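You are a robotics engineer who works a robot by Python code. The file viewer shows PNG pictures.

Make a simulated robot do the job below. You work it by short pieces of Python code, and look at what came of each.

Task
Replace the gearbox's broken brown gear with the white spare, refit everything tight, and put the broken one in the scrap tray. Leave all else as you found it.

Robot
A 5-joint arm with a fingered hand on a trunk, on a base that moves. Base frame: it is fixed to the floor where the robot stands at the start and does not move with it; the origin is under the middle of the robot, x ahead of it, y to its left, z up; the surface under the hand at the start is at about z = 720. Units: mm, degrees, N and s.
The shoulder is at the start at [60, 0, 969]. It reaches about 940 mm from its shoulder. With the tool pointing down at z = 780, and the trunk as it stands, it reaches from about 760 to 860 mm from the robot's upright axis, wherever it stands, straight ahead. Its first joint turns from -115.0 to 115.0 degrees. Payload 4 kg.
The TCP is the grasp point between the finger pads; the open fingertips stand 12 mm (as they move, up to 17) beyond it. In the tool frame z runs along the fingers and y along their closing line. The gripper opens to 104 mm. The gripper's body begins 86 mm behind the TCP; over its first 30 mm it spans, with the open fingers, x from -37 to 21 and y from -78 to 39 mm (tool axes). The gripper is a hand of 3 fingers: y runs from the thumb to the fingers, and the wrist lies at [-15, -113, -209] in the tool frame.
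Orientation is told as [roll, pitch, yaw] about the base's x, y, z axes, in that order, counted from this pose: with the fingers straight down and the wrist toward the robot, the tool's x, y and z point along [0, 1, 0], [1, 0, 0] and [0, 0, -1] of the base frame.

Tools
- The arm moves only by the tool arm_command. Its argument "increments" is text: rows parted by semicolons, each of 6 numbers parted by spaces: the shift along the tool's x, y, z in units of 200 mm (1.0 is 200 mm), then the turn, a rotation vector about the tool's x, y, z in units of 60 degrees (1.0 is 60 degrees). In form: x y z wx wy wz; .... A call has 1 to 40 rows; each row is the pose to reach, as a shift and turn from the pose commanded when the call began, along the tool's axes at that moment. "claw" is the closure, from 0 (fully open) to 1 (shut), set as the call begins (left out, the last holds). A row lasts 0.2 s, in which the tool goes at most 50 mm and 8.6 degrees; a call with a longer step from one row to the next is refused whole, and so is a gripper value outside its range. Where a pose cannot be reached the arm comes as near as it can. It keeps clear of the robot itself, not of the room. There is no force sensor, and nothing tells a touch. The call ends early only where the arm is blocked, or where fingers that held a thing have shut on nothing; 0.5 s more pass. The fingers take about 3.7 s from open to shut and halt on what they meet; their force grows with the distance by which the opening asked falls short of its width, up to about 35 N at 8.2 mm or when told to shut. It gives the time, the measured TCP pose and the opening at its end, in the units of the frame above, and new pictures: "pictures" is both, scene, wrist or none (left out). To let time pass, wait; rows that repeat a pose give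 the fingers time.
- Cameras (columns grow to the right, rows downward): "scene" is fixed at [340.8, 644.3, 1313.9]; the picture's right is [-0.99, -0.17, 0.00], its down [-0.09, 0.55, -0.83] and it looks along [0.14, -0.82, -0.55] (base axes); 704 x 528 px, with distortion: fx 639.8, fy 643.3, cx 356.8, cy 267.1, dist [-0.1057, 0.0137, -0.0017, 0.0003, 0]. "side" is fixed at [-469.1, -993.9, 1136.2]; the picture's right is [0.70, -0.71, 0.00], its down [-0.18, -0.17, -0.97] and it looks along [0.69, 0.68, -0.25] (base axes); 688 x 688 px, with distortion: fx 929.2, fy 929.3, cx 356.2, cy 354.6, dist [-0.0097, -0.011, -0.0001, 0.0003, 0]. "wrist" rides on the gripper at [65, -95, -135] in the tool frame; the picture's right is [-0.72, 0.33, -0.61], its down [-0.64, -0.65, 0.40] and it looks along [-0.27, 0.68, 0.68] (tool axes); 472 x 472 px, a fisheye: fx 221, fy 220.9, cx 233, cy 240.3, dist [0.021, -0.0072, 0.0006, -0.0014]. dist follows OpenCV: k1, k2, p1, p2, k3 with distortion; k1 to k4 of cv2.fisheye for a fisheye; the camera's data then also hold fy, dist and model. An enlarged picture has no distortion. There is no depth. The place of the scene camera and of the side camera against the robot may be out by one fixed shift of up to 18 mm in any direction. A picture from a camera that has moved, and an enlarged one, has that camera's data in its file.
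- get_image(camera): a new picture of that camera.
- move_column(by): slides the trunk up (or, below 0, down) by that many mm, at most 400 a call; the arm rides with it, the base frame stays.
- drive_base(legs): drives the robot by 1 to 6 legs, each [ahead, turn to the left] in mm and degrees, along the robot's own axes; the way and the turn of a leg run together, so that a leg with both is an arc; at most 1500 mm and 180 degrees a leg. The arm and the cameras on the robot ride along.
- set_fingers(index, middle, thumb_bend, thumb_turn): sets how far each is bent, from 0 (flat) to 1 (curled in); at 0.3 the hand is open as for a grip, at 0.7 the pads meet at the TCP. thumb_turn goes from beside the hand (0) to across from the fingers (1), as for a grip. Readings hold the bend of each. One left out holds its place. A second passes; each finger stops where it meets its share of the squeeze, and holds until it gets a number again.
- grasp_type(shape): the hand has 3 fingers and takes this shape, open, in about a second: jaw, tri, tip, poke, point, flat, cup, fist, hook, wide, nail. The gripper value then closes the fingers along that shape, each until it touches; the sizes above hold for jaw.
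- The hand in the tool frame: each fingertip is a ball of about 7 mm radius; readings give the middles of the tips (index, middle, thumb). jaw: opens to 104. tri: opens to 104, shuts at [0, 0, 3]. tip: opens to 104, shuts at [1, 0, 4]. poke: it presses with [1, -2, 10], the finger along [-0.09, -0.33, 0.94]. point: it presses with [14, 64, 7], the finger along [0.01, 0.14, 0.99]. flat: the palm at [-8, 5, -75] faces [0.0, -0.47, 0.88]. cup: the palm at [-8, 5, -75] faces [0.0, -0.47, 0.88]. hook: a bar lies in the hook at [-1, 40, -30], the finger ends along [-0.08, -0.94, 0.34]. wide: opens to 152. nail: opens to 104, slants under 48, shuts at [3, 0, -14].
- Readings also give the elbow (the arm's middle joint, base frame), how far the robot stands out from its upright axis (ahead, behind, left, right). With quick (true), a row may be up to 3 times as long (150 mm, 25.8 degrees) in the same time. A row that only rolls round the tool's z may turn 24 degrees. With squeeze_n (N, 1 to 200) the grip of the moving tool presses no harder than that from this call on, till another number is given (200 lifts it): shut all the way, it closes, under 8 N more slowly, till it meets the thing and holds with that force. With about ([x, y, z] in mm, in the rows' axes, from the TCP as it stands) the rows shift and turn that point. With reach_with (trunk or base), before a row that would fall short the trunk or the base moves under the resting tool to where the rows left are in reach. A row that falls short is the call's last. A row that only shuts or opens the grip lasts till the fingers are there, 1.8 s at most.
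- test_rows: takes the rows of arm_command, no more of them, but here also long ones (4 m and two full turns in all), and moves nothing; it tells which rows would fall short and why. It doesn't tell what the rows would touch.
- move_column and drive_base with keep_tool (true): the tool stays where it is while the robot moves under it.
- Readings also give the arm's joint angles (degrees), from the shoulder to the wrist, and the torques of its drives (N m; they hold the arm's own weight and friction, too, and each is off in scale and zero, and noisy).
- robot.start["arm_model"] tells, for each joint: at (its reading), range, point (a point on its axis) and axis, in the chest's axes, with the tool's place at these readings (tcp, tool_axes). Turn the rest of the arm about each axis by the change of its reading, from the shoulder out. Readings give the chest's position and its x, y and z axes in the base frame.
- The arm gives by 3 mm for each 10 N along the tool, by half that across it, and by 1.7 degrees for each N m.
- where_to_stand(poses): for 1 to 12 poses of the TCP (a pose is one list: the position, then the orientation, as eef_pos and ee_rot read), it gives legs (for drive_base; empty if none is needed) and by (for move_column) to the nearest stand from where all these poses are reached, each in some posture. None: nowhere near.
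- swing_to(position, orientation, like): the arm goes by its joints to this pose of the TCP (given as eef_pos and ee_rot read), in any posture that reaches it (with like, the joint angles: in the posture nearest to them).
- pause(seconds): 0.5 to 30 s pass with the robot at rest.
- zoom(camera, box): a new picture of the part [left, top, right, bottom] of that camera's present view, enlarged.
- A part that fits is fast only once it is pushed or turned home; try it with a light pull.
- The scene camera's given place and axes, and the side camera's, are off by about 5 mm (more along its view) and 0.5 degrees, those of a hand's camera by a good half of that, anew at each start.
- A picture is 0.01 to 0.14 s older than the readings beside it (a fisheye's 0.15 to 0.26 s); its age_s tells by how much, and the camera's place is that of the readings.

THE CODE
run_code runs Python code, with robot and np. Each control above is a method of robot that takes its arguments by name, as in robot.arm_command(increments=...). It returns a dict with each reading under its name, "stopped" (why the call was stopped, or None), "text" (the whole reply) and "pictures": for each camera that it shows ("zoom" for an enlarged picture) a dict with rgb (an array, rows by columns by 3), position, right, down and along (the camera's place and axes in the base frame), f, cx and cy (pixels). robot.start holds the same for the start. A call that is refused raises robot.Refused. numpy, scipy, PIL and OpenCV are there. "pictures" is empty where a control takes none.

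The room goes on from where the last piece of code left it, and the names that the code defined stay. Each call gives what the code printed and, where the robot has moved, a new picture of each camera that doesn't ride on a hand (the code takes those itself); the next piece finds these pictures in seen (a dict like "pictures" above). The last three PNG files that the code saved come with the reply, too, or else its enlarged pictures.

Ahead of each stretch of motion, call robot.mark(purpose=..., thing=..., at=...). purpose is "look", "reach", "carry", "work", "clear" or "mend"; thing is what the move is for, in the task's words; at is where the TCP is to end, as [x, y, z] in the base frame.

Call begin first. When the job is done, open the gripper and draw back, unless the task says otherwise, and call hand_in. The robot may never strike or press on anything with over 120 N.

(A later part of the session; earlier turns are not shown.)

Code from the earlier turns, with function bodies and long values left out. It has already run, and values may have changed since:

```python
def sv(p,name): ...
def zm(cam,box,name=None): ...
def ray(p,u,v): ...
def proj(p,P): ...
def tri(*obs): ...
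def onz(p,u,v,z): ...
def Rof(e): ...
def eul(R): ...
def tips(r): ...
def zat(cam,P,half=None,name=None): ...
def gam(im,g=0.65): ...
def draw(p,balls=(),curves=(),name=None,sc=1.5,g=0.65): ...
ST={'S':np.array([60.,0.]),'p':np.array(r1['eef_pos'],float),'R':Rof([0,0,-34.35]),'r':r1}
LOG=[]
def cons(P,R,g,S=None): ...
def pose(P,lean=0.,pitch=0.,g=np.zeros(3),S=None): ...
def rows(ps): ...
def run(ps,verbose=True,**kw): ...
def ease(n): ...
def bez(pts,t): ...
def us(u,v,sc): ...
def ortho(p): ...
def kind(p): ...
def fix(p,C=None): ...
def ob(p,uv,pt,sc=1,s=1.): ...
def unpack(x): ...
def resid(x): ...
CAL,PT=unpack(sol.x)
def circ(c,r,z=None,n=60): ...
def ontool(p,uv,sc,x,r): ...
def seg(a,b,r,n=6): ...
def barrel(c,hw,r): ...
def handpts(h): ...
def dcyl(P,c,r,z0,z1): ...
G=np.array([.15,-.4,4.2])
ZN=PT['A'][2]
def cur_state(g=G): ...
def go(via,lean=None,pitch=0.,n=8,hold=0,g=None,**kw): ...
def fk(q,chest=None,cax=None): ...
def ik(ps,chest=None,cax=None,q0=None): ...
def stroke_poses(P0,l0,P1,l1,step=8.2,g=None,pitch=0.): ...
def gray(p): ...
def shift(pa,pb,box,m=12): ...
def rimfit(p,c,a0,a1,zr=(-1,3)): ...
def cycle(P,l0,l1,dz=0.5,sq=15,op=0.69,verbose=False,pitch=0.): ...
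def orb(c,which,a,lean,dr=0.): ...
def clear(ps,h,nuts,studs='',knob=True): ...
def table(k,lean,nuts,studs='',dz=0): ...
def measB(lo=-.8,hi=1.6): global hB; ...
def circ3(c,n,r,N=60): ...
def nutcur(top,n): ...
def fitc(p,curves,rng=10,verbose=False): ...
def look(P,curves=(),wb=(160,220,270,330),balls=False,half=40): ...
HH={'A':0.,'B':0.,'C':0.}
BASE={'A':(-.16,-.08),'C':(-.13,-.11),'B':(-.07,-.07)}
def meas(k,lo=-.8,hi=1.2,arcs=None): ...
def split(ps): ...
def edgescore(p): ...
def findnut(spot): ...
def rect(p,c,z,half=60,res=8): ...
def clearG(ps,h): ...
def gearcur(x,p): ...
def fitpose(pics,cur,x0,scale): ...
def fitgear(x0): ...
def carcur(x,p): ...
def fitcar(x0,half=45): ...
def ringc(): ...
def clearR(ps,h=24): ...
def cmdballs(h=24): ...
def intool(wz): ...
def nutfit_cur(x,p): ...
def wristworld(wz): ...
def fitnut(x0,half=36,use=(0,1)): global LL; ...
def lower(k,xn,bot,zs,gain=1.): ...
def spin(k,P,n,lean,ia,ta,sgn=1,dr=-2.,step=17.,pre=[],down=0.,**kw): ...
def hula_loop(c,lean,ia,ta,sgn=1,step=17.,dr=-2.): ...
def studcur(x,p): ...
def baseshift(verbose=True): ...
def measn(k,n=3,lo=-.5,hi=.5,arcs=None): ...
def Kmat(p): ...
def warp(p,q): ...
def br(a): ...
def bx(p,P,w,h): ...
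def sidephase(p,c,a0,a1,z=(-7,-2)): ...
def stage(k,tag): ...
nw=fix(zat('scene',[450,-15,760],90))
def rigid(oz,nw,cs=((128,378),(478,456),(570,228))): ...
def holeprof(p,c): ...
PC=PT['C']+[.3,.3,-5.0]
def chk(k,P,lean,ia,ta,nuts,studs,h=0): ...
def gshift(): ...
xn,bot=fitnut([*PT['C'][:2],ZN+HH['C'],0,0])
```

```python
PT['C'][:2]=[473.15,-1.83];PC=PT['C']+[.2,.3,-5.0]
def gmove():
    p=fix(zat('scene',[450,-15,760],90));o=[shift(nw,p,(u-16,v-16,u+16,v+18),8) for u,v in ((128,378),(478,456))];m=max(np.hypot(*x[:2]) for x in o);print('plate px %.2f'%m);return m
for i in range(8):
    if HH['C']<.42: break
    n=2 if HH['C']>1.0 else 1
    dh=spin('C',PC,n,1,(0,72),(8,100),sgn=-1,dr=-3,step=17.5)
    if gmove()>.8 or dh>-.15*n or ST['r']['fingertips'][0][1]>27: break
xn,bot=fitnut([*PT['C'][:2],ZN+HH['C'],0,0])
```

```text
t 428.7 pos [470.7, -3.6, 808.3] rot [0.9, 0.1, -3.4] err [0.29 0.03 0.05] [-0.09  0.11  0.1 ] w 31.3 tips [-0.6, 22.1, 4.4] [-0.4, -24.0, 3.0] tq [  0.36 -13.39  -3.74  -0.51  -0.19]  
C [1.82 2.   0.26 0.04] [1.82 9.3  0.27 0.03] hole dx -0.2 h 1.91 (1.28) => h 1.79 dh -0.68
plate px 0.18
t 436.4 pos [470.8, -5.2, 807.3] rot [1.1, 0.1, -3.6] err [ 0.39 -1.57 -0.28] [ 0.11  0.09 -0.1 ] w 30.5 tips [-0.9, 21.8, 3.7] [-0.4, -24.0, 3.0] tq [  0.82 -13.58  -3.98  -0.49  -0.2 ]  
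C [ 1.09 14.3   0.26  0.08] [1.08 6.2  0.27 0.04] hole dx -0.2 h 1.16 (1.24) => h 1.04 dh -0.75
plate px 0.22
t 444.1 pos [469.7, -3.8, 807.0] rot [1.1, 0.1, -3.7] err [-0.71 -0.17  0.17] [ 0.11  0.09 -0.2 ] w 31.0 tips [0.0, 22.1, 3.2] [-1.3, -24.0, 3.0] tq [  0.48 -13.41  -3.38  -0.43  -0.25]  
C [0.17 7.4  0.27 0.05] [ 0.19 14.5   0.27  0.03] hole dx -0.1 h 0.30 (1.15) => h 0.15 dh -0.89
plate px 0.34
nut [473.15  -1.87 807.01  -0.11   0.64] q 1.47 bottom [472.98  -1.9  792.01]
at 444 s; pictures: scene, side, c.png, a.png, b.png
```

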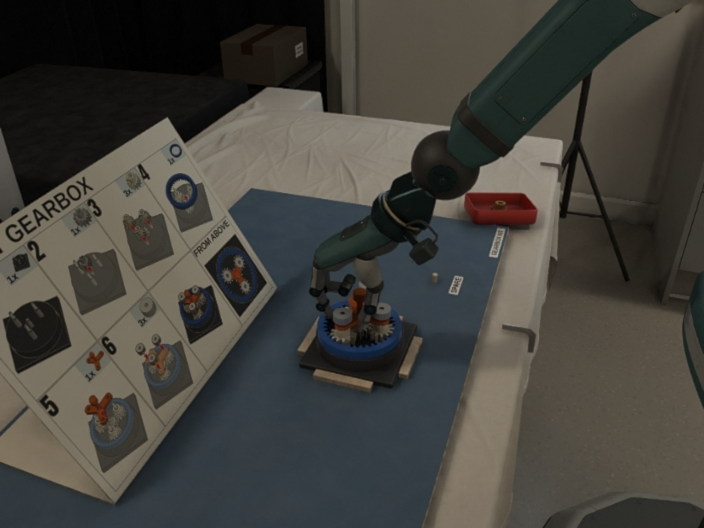

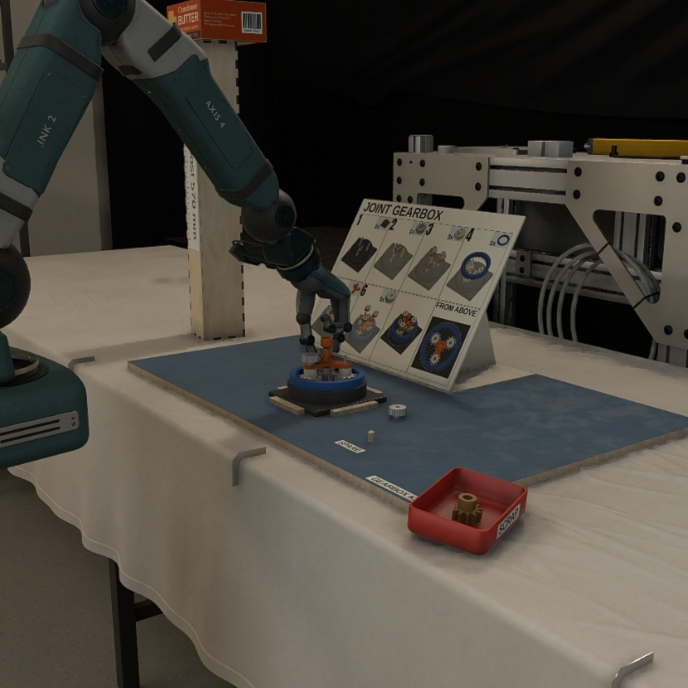

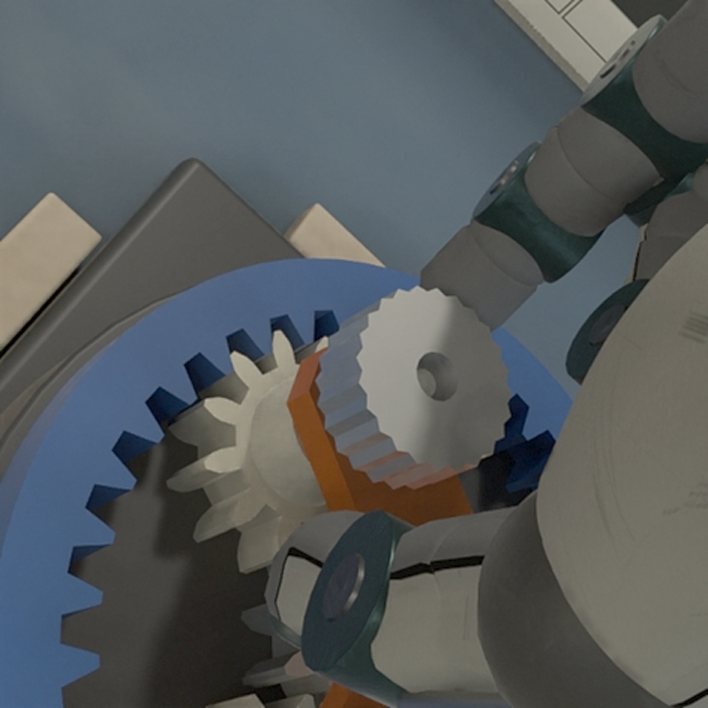

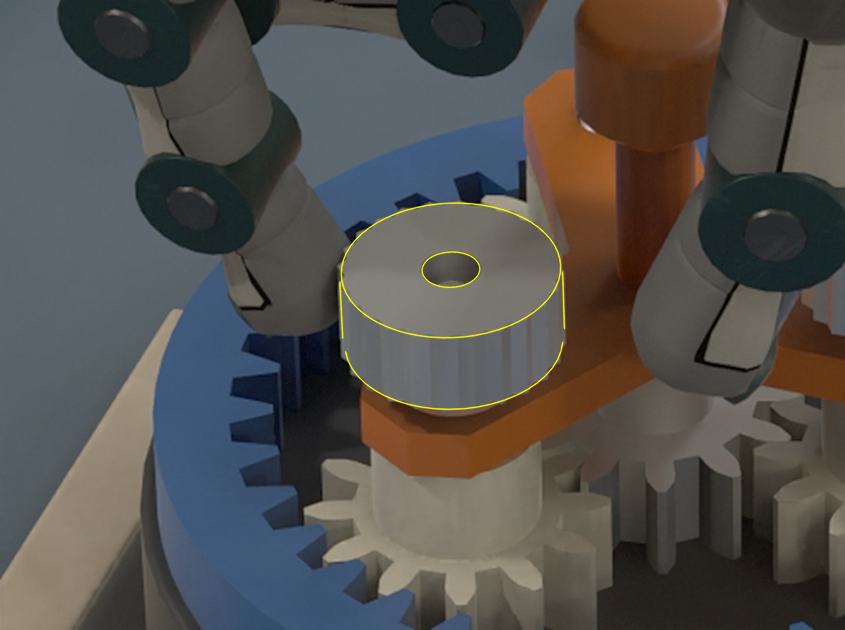

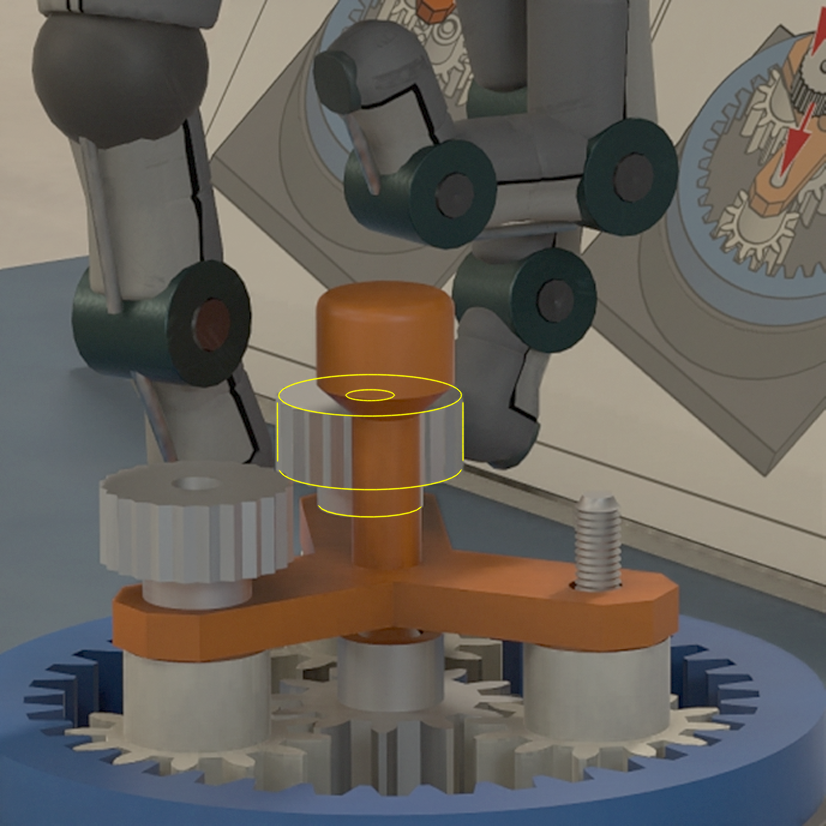

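```python
for h in (16.5,24): print([(l,round(clear(pose(PC,l,0,G),h,'A','B'),1)) for l in (-12,-9,-6,-3,0,3,6,9,12)])
def tstroke(k,P,l0,l1,sq):
    """regrip at l0 and turn to l1; reads the free nut before closing"""
    Pc,lc,_=cur_state()
    closed=ST['r']['grip_width']<25
    run(([(ST['p'],ST['R'])] if closed else [])+stroke_poses(Pc,lc,P,l0),verbose=False,**({'claw':.69} if closed else {}))
    print('free',end=' ');measn(k,1)
    r=run([(ST['p'],ST['R'])]+stroke_poses(P,l0,P,l1),claw=1,squeeze_n=sq)
    if r['stopped']: raise RuntimeError(r['stopped'])
    print('held',end=' ');measn(k,1)
tstroke('C',PC,-8,6,32)
tstroke('C',PC,-8,6,32)
```

```text
[(-12, np.float64(-0.4)), (-9, np.float64(0.5)), (-6, np.float64(1.4)), (-3, np.float64(2.0)), (0, np.float64(2.6)), (3, np.float64(3.1)), (6, np.float64(3.8)), (9, np.float64(1.5)), (12, np.float64(-0.6))]
[(-12, np.float64(0.5)), (-9, np.float64(1.5)), (-6, np.float64(2.5)), (-3, np.float64(3.4)), (0, np.float64(4.5)), (3, np.float64(5.6)), (6, np.float64(3.8)), (9, np.float64(1.5)), (12, np.float64(-0.6))]
free [[ 0.15  7.4   0.23  0.04  0.18 14.5   0.24  0.03]]
t 447.0 pos [472.6, -0.6, 806.1] rot [6.1, 0.2, -10.7] err [-1.04  1.58  0.05] [ 0.13  0.18 -0.27] w 17.6 tips [1.5, 16.4, 2.9] [-2.3, -15.2, 1.9] tq [  1.41 -13.83  -4.21  -0.82  -0.26]  
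held [[0.11 9.   0.25 0.03 0.14 1.   0.25 0.03]]
free [[ 0.11  4.7   0.24  0.03  0.14 11.3   0.24  0.03]]
t 451.1 pos [473.8, -0.5, 805.6] rot [6.2, 0.2, -10.6] err [ 0.16  1.68 -0.45] [ 0.23  0.16 -0.17] w 18.8 tips [0.7, 15.5, 3.9] [1.1, -16.2, 3.5] tq [  3.66 -13.86  -4.57  -0.69  -0.32]  
held [[0.07 2.7  0.24 0.04 0.11 9.7  0.25 0.03]]
at 451 s; pictures: scene, side, 655_zoom.png, 657_zoom.png, 659_zoom.png
```

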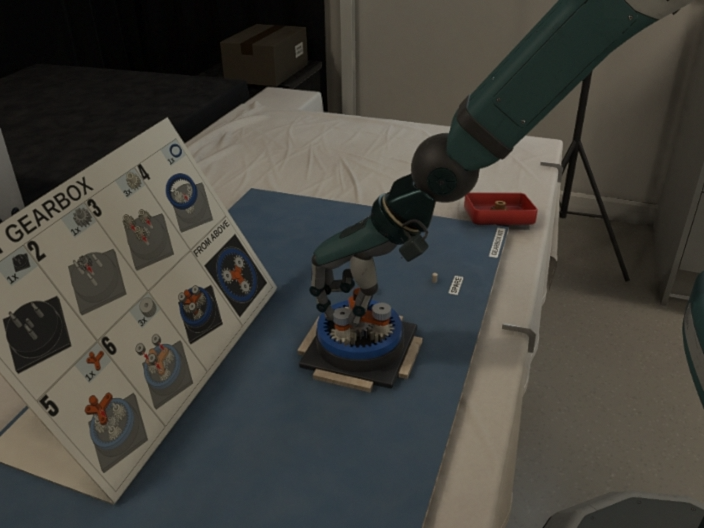

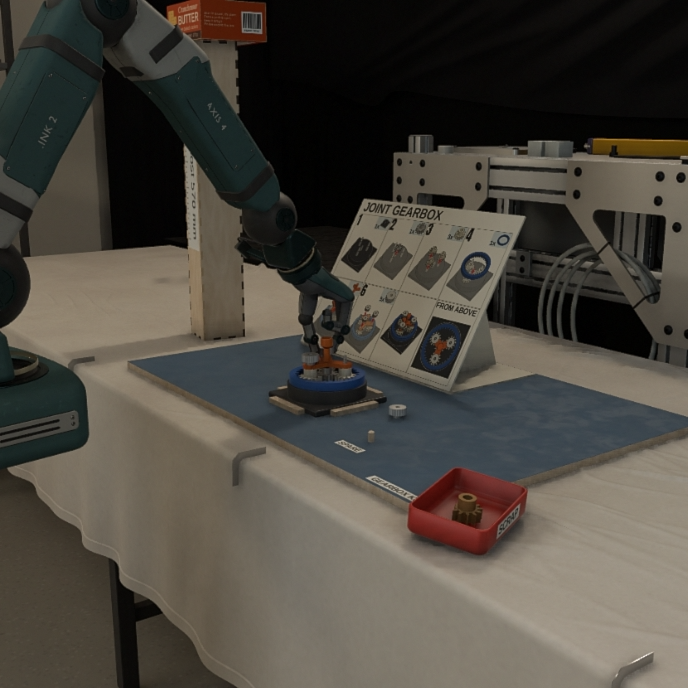

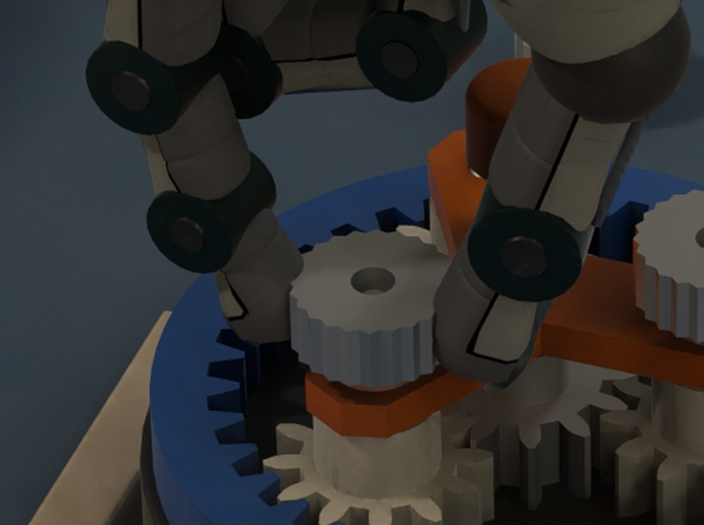

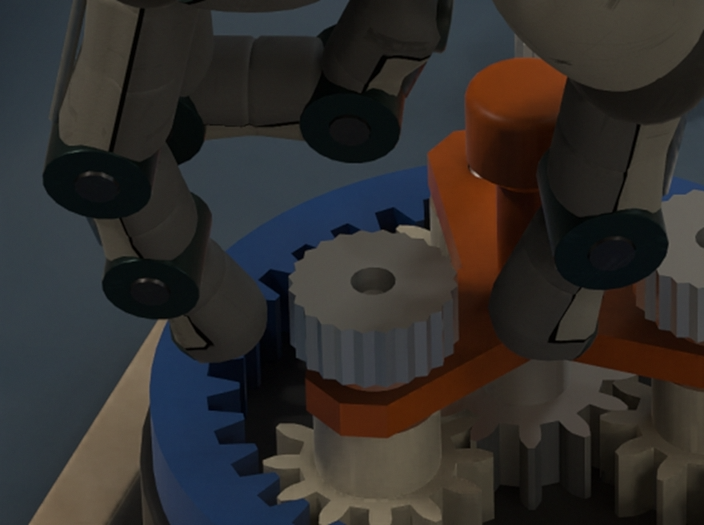

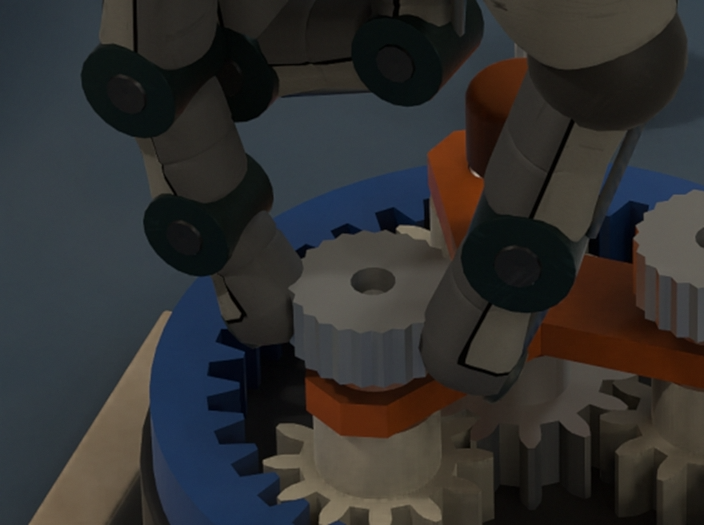

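```python
tstroke('C',PC+[0,.5,0],-8,6,32)
tstroke('C',PC+[0,.5,0],-8,6,35)
```

```text
free [[ 0.08  4.    0.24  0.03  0.12 10.7   0.24  0.03]]
t 454.9 pos [473.9, -0.9, 805.4] rot [6.0, 0.1, -10.4] err [ 0.26  0.78 -0.65] [ 0.02  0.1  -0.03] w 18.3 tips [0.3, 15.6, 2.8] [-2.1, -16.1, 2.7] tq [  1.37 -15.63  -4.08  -0.71  -0.28]  
held [[ 0.05  6.8   0.26  0.04  0.09 13.6   0.24  0.02]]
free [[ 0.05  6.4   0.26  0.04  0.1  13.4   0.24  0.03]]
t 458.9 pos [473.6, -0.6, 805.7] rot [6.2, 0.4, -10.6] err [-0.04  1.08 -0.35] [ 0.27  0.36 -0.23] w 19.9 tips [0.8, 15.4, 3.0] [0.9, -17.3, 1.4] tq [  2.91 -14.95  -4.18  -0.58  -0.3 ]  
held [[ 0.    3.4   0.25  0.04  0.05 10.4   0.25  0.03]]
at 459 s; pictures: scene, side, 664_zoom.png, 666_zoom.png, 668_zoom.png
```

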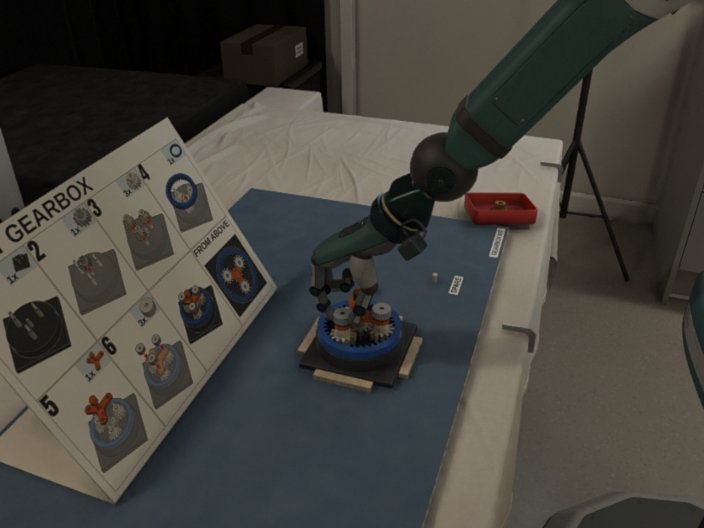

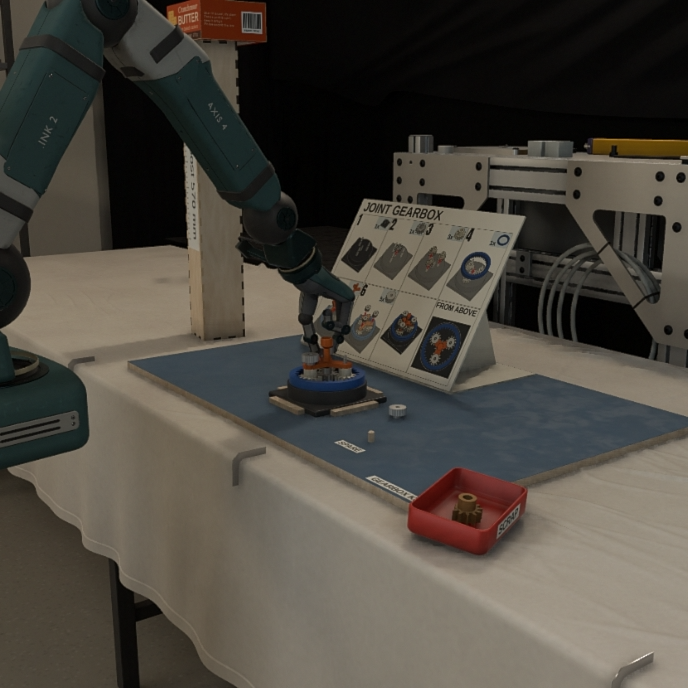

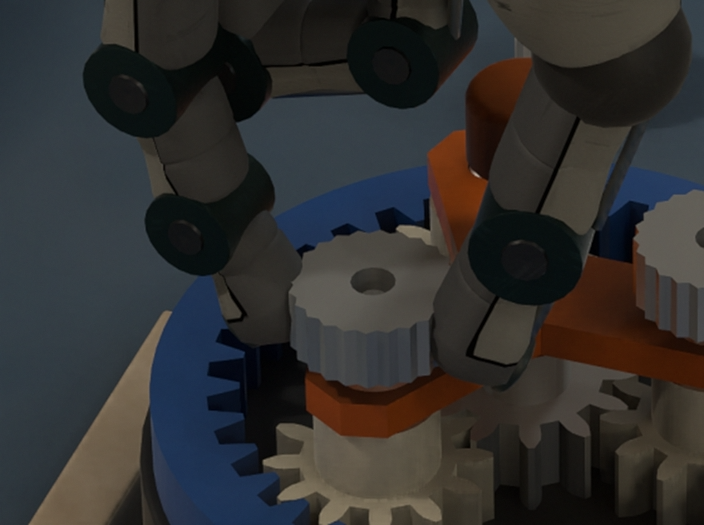

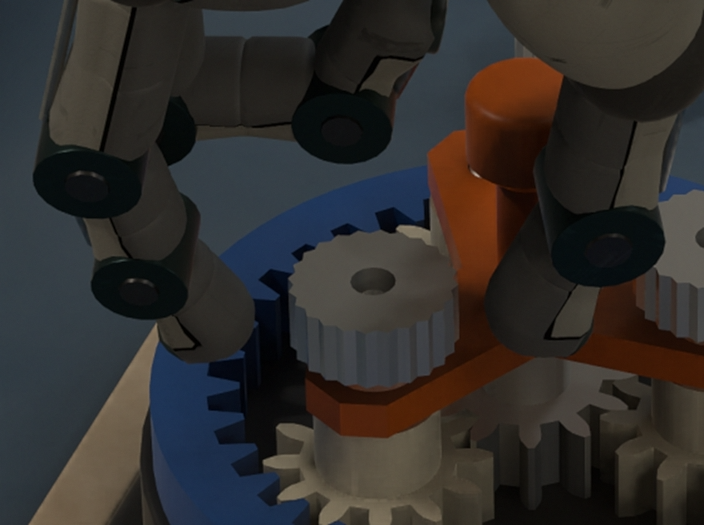

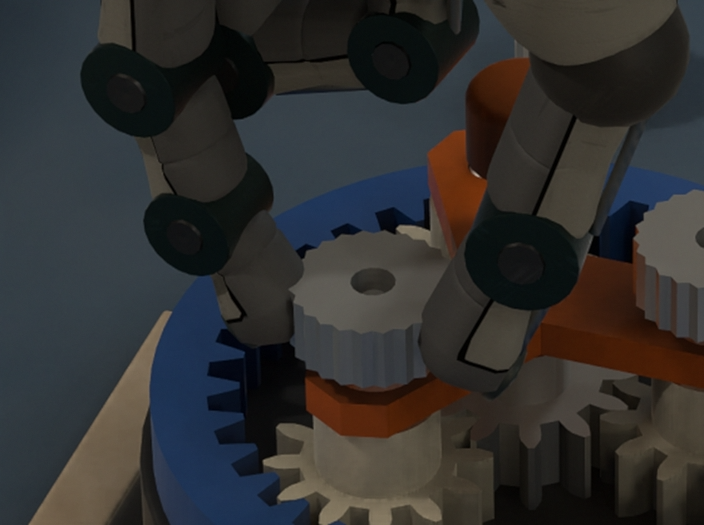

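```python
tstroke('C',PC+[0,.8,0],-8,6,35)
```

```text
free [[ 0.    3.4   0.25  0.04  0.06 10.3   0.24  0.03]]
t 462.9 pos [475.4, 0.3, 805.3] rot [6.1, 0.0, -10.5] err [ 1.76  1.68 -0.75] [ 0.1  -0.02 -0.16] w 15.5 tips [-0.4, 15.0, 4.1] [1.1, -15.5, 2.0] tq [  2.97 -14.44  -3.77  -0.52  -0.29]  
held [[-0.05  7.9   0.25  0.03 -0.   14.9   0.26  0.02]]
at 463 s; pictures: scene, side, 671_zoom.png, 673_zoom.png
```

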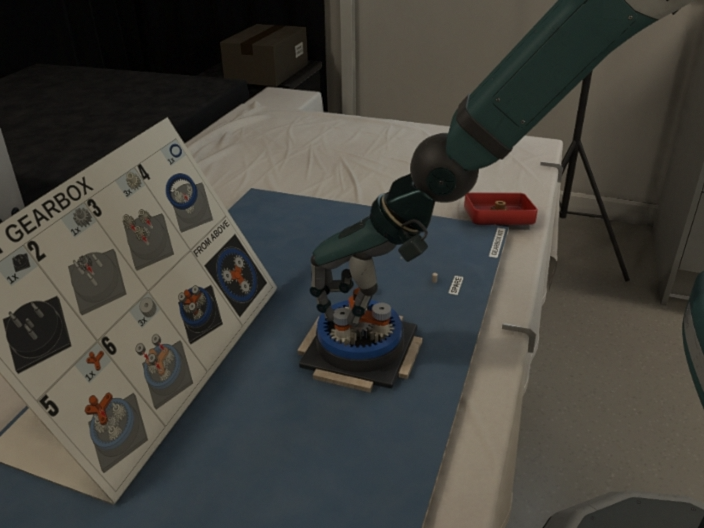

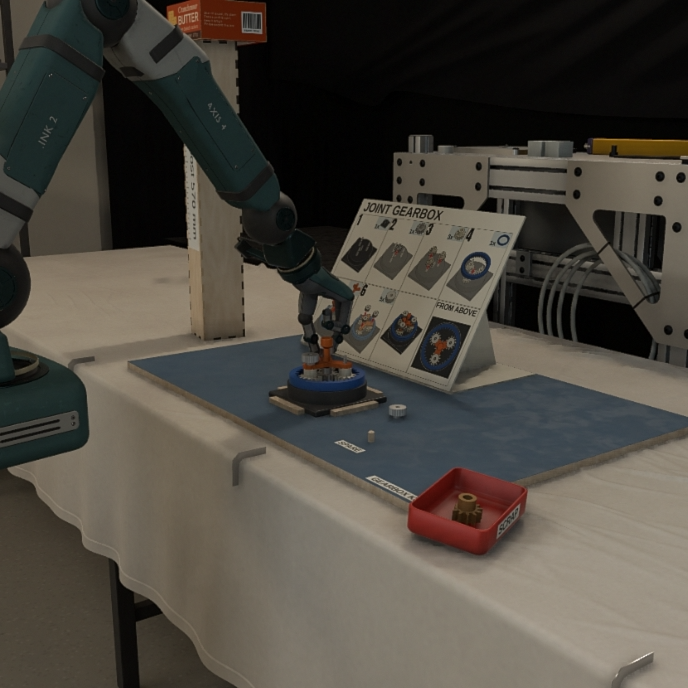

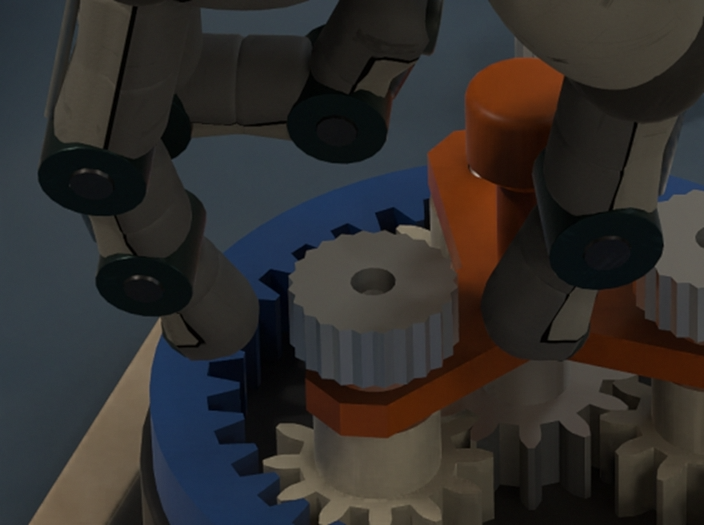

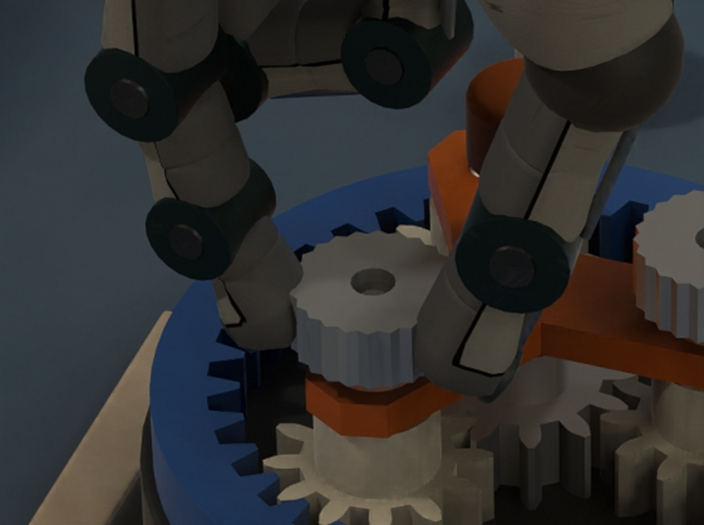

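```python
tstroke('C',PC+[0,.5,0],-8,6,35);gmove()
```

```text
free [[-0.05  7.1   0.25  0.04  0.   14.2   0.25  0.04]]
t 466.9 pos [474.7, -0.8, 806.0] rot [6.1, 0.0, -10.2] err [ 1.06  0.88 -0.05] [ 0.1  -0.02  0.17] w 14.8 tips [0.3, 14.9, 3.9] [-0.9, -16.0, 2.7] tq [  1.45 -14.13  -4.31  -0.99  -0.19]  
held [[-0.08  7.3   0.25  0.04 -0.04 14.4   0.25  0.02]]
plate px 0.36
at 467 s; pictures: scene, side, 676_zoom.png, 678_zoom.png, 679_zoom.png
```

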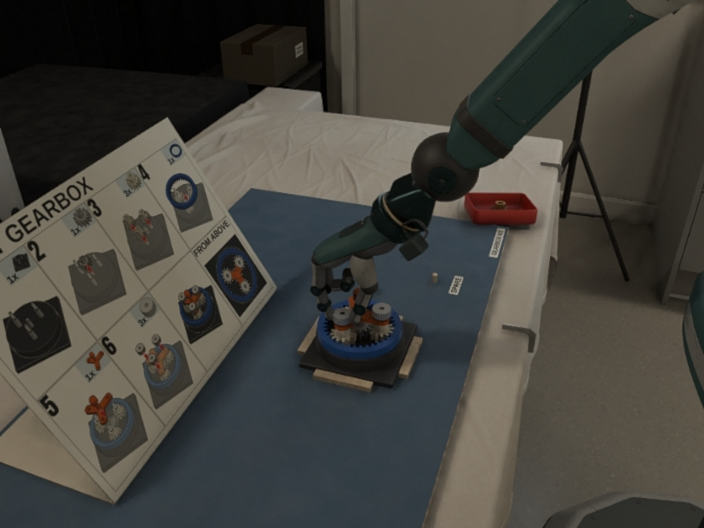

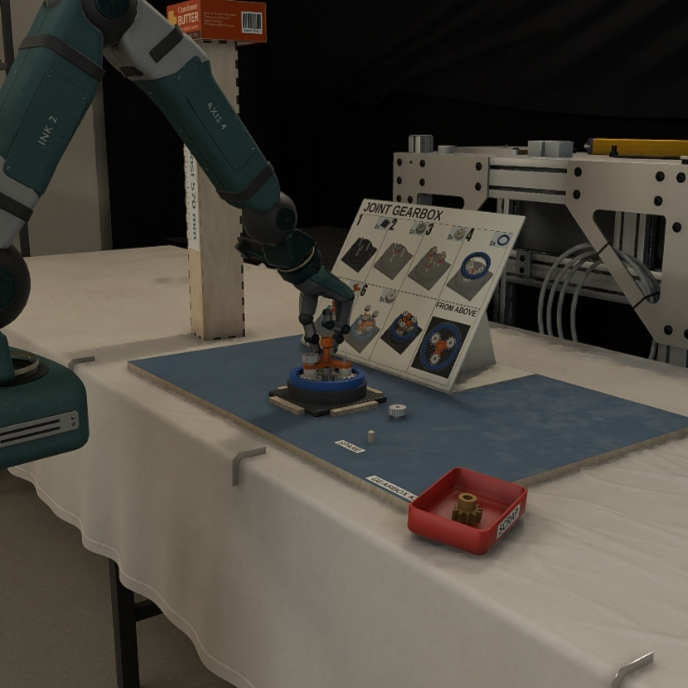

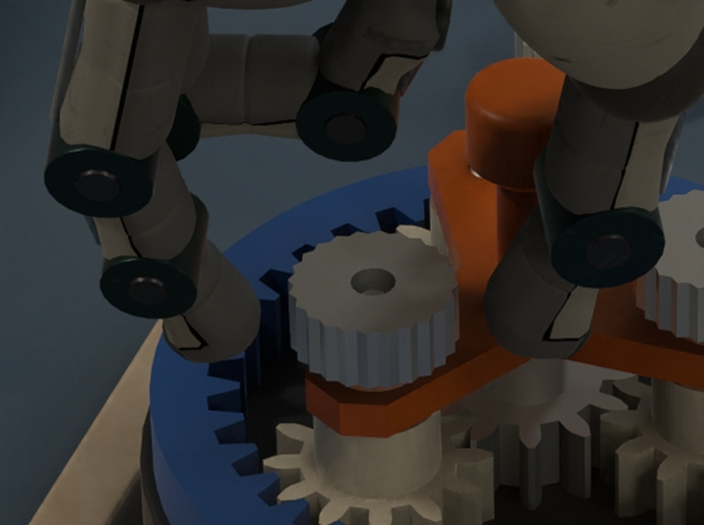

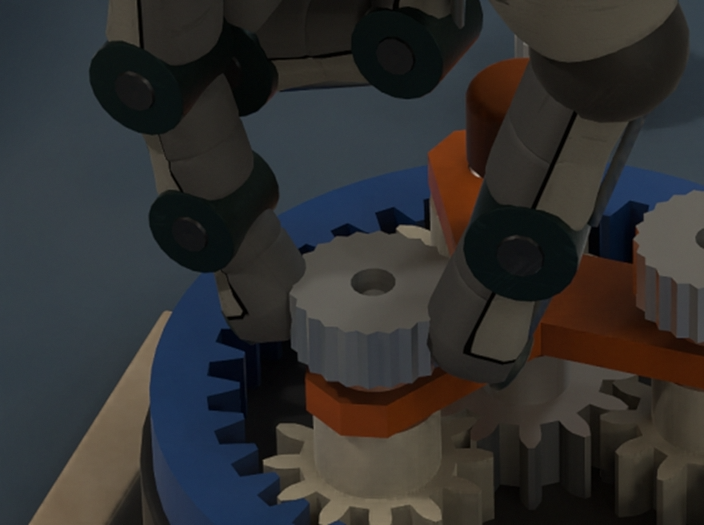

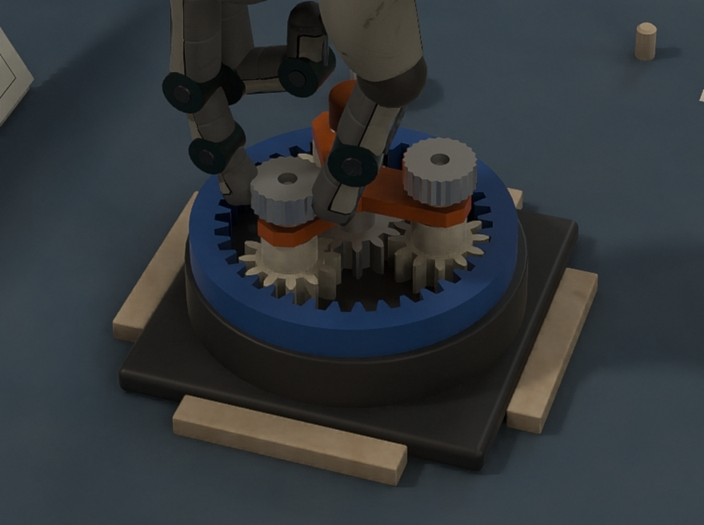

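```python
tstroke('C',PC+[0,.5,0],-8,6,35);measn('A',1)
```

```text
free [[-0.06  6.9   0.25  0.04 -0.02 14.1   0.24  0.03]]
t 471.3 pos [473.7, -3.1, 807.7] rot [6.1, 0.1, -10.6] err [ 0.06 -1.42  1.65] [ 0.12  0.08 -0.23] w 18.7 tips [0.7, 15.5, 2.7] [-1.7, -16.2, 2.7] tq [  0.42 -14.02  -2.7   -0.18  -0.21]  
held [[-0.13  1.    0.21  0.03 -0.09  8.1   0.24  0.02]]
[[-0.04  9.6   0.24  0.02  0.    2.8   0.    0.17]]
at 471 s; pictures: scene, side, 682_zoom.png, 684_zoom.png, 685_zoom.png
```

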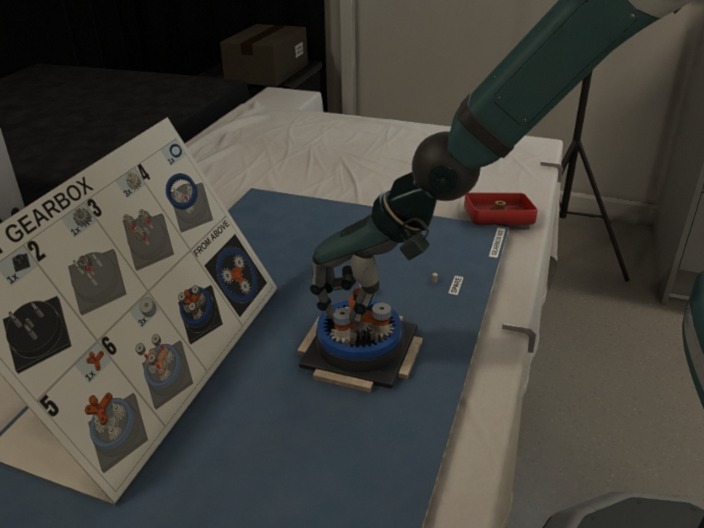

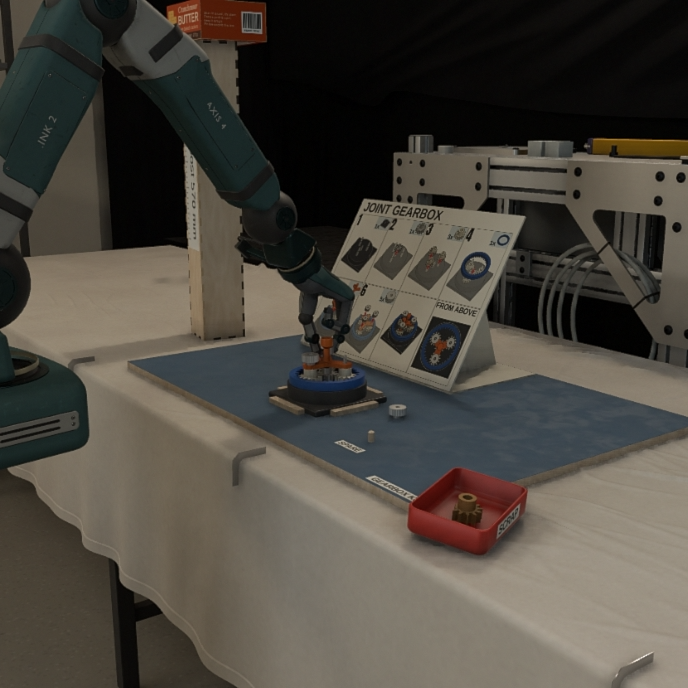

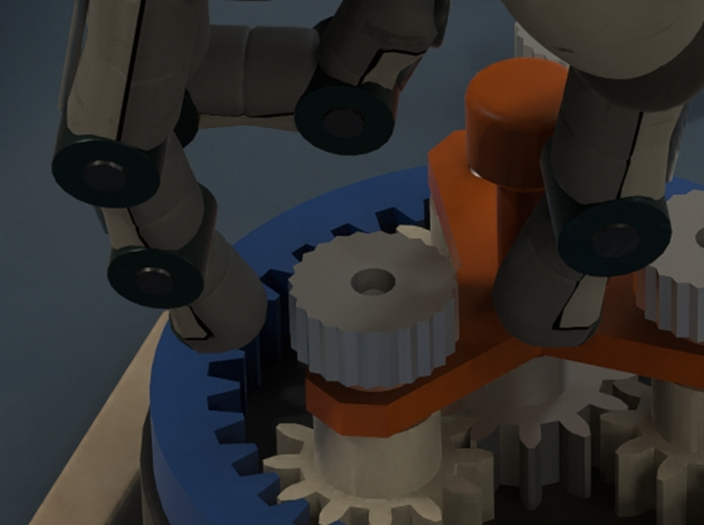

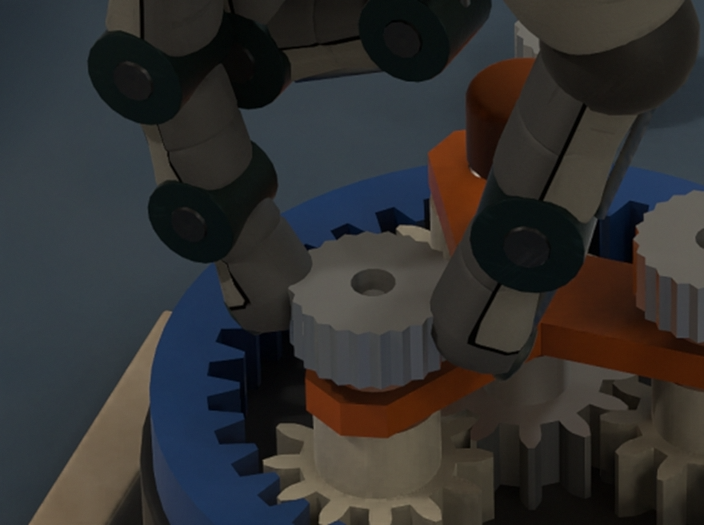

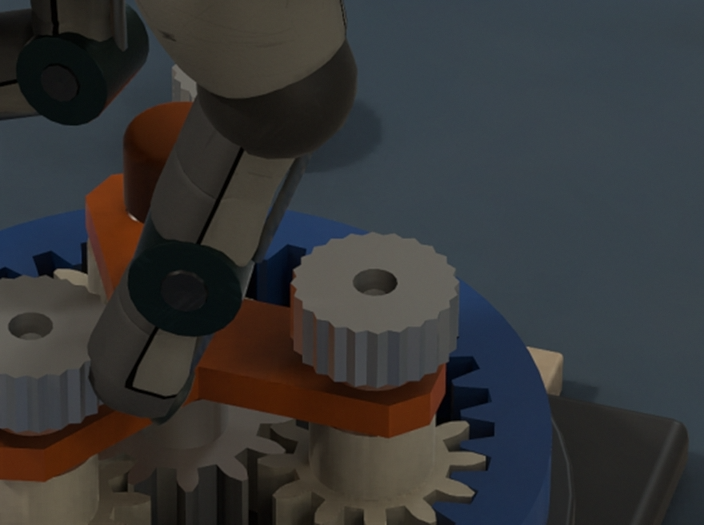

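```python
tstroke('C',PC+[0,.5,0],-8,6,35);measn('A',1)
```

```text
free [[-0.07  0.7   0.23  0.03 -0.05  7.8   0.24  0.03]]
t 475.6 pos [473.8, -0.9, 805.2] rot [6.1, 0.5, -10.5] err [ 0.16  0.78 -0.85] [ 0.19  0.47 -0.13] w 16.7 tips [1.3, 16.0, 3.4] [-5.4, -16.2, 1.5] tq [  2.28 -14.59  -4.55  -0.82  -0.31]  
held [[-0.13  0.2   0.2   0.03 -0.1   7.3   0.24  0.02]]
[[-0.04  9.6   0.24  0.02 -0.    2.7   0.25  0.02]]
at 476 s; pictures: scene, side, 688_zoom.png, 690_zoom.png, 691_zoom.png
```

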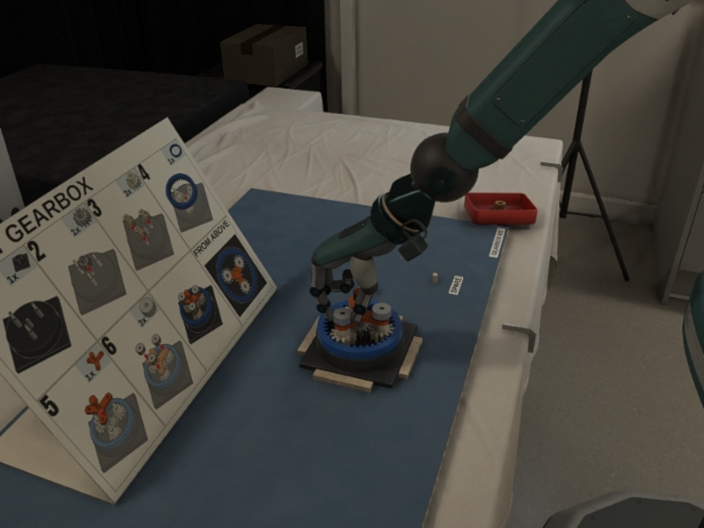

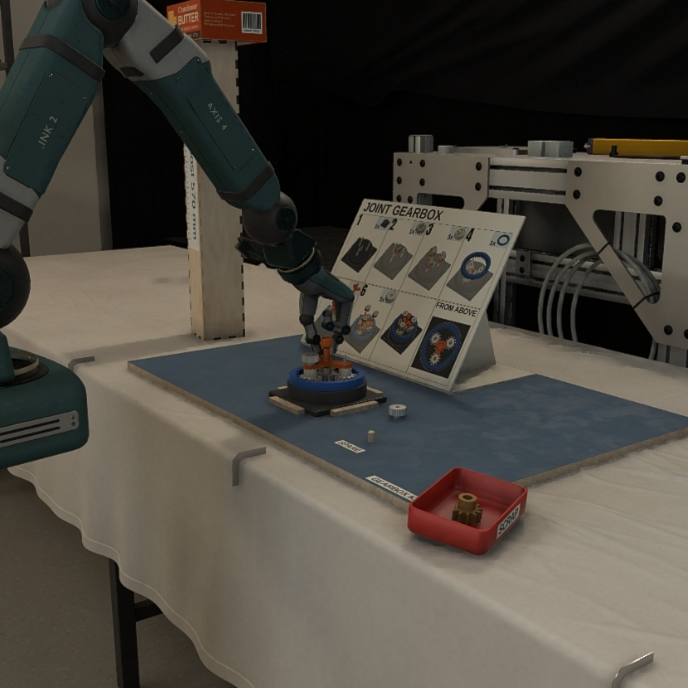

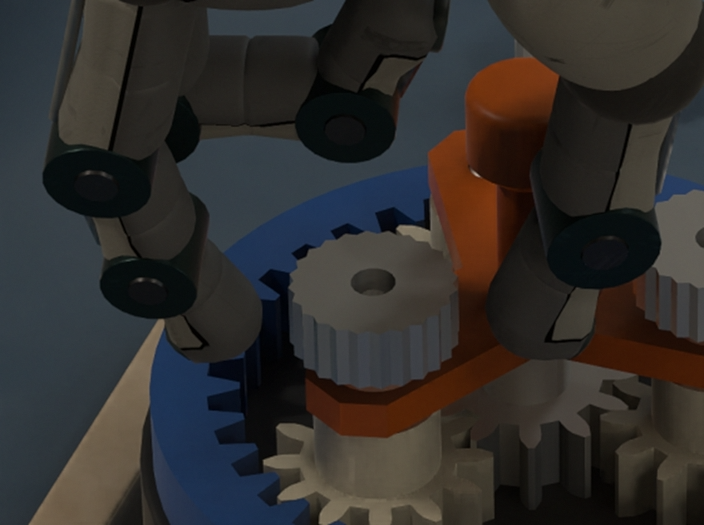

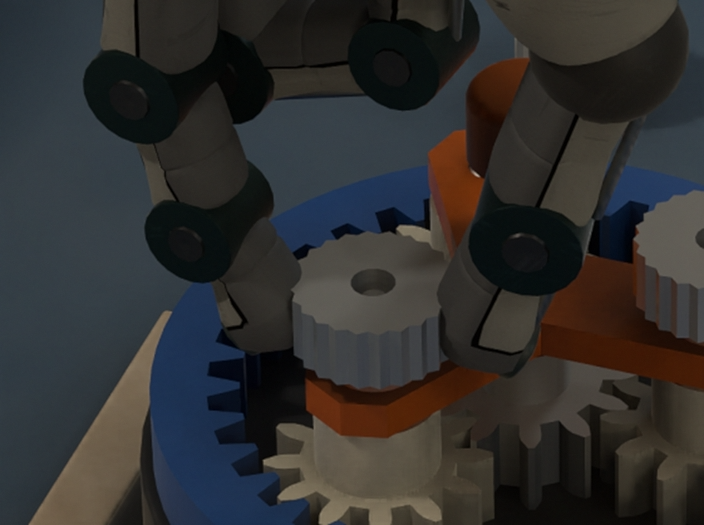

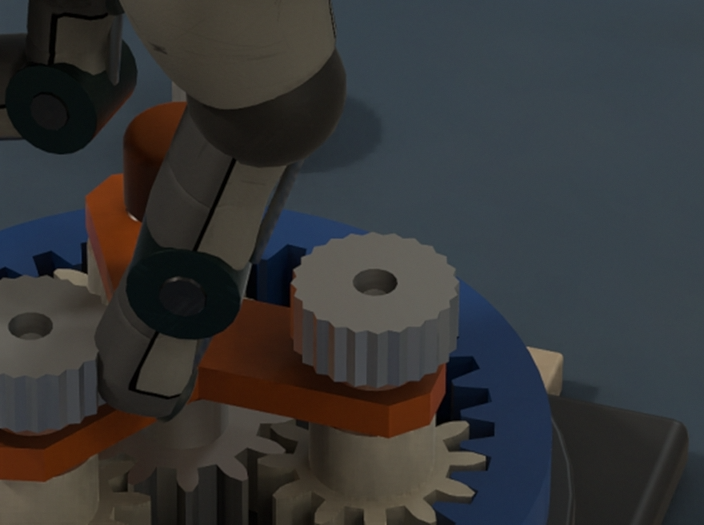

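```python
robot.mark(purpose='clear',thing='gearbox nut (far left)',at=list(np.round(ST['p'],1)))
run([(ST['p'],ST['R'])],claw=.69)
measn('C',1)
d=fix(zat('side',[467,-158,740],24));s=fix(zat('scene',[467,-158,740],30))
x,q=fitpose([d],lambda x,p:nutfit_cur([x[0],x[1],746.03,0,0],p),[467.1,-157.7],[.7,.7]);print(x,q)
XB=np.r_[x,746.03]
draw(d,[],nutfit_cur([*XB,0,0],d),'b.png',1);draw(s,[],nutfit_cur([*XB,0,0],s),'a.png',1)
for i in (1,2,32,33,34,35,36,37,38): print(i,np.round(LOG[i][0]+LOG[i][1]@G,1),np.round(eul(LOG[i][1]),0),LOG[i][2],LOG[i][3]['fingertips'][0],LOG[i][3]['fingertips'][2])
```

```text
t 476.7 pos [475.0, -2.7, 805.0] rot [6.0, 0.5, -10.5] err [ 1.36 -1.02 -1.05] [ 0.09  0.49 -0.13] w 35.3 tips [-0.2, 22.8, 3.1] [-1.3, -24.7, 3.1] tq [  0.41 -14.2   -4.38  -0.62  -0.21]  
[[-0.06 13.3   0.23  0.04 -0.04  5.6   0.25  0.02]]
[ 466.76 -157.7 ] 1.0471688608940906
1 [464.4 -52.5 801.8] [ 15.   0. -31.] {'claw': 0.69} [0.7, 23.3, 3.6] [0.5, -23.3, 2.1]
2 [464.9 -52.7 800.8] [ 15.   0. -31.] {'claw': 1, 'squeeze_n': 15} [-0.7, 17.0, 3.6] [-0.1, -18.0, 2.2]
32 [454.8 -42.3 803.6] [-16.   0.  14.] {'claw': 0.69} [-0.2, 22.5, 4.6] [0.6, -24.1, 3.2]
33 [488.5 -69.6 802.7] [-16.   0.  11.] {} [-0.2, 22.5, 4.6] [0.0, -19.9, 1.9]
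34 [454.3 -42.3 803.3] [-16.   0.  14.] {} [-0.5, 20.7, 3.2] [0.6, -24.0, 2.4]
35 [488.5 -69.6 803.1] [-16.   0.  11.] {} [-0.2, 22.8, 2.9] [0.2, -19.3, 2.1]
36 [454.3 -42.3 803.6] [-16.   0.  14.] {} [-0.2, 19.0, 3.8] [0.6, -24.0, 3.3]
37 [464.9 -52.7 803.7] [ 15.   0. -31.] {'claw': 0.69} [0.9, 22.8, 4.2] [0.6, -24.0, 3.3]
38 [464.9 -52.7 805.2] [-24.   0.  22.] {'claw': 1, 'squeeze_n': 15} [0.5, 13.8, 4.1] [1.2, -19.4, 2.9]
at 477 s; pictures: scene, side, b.png, a.png
```

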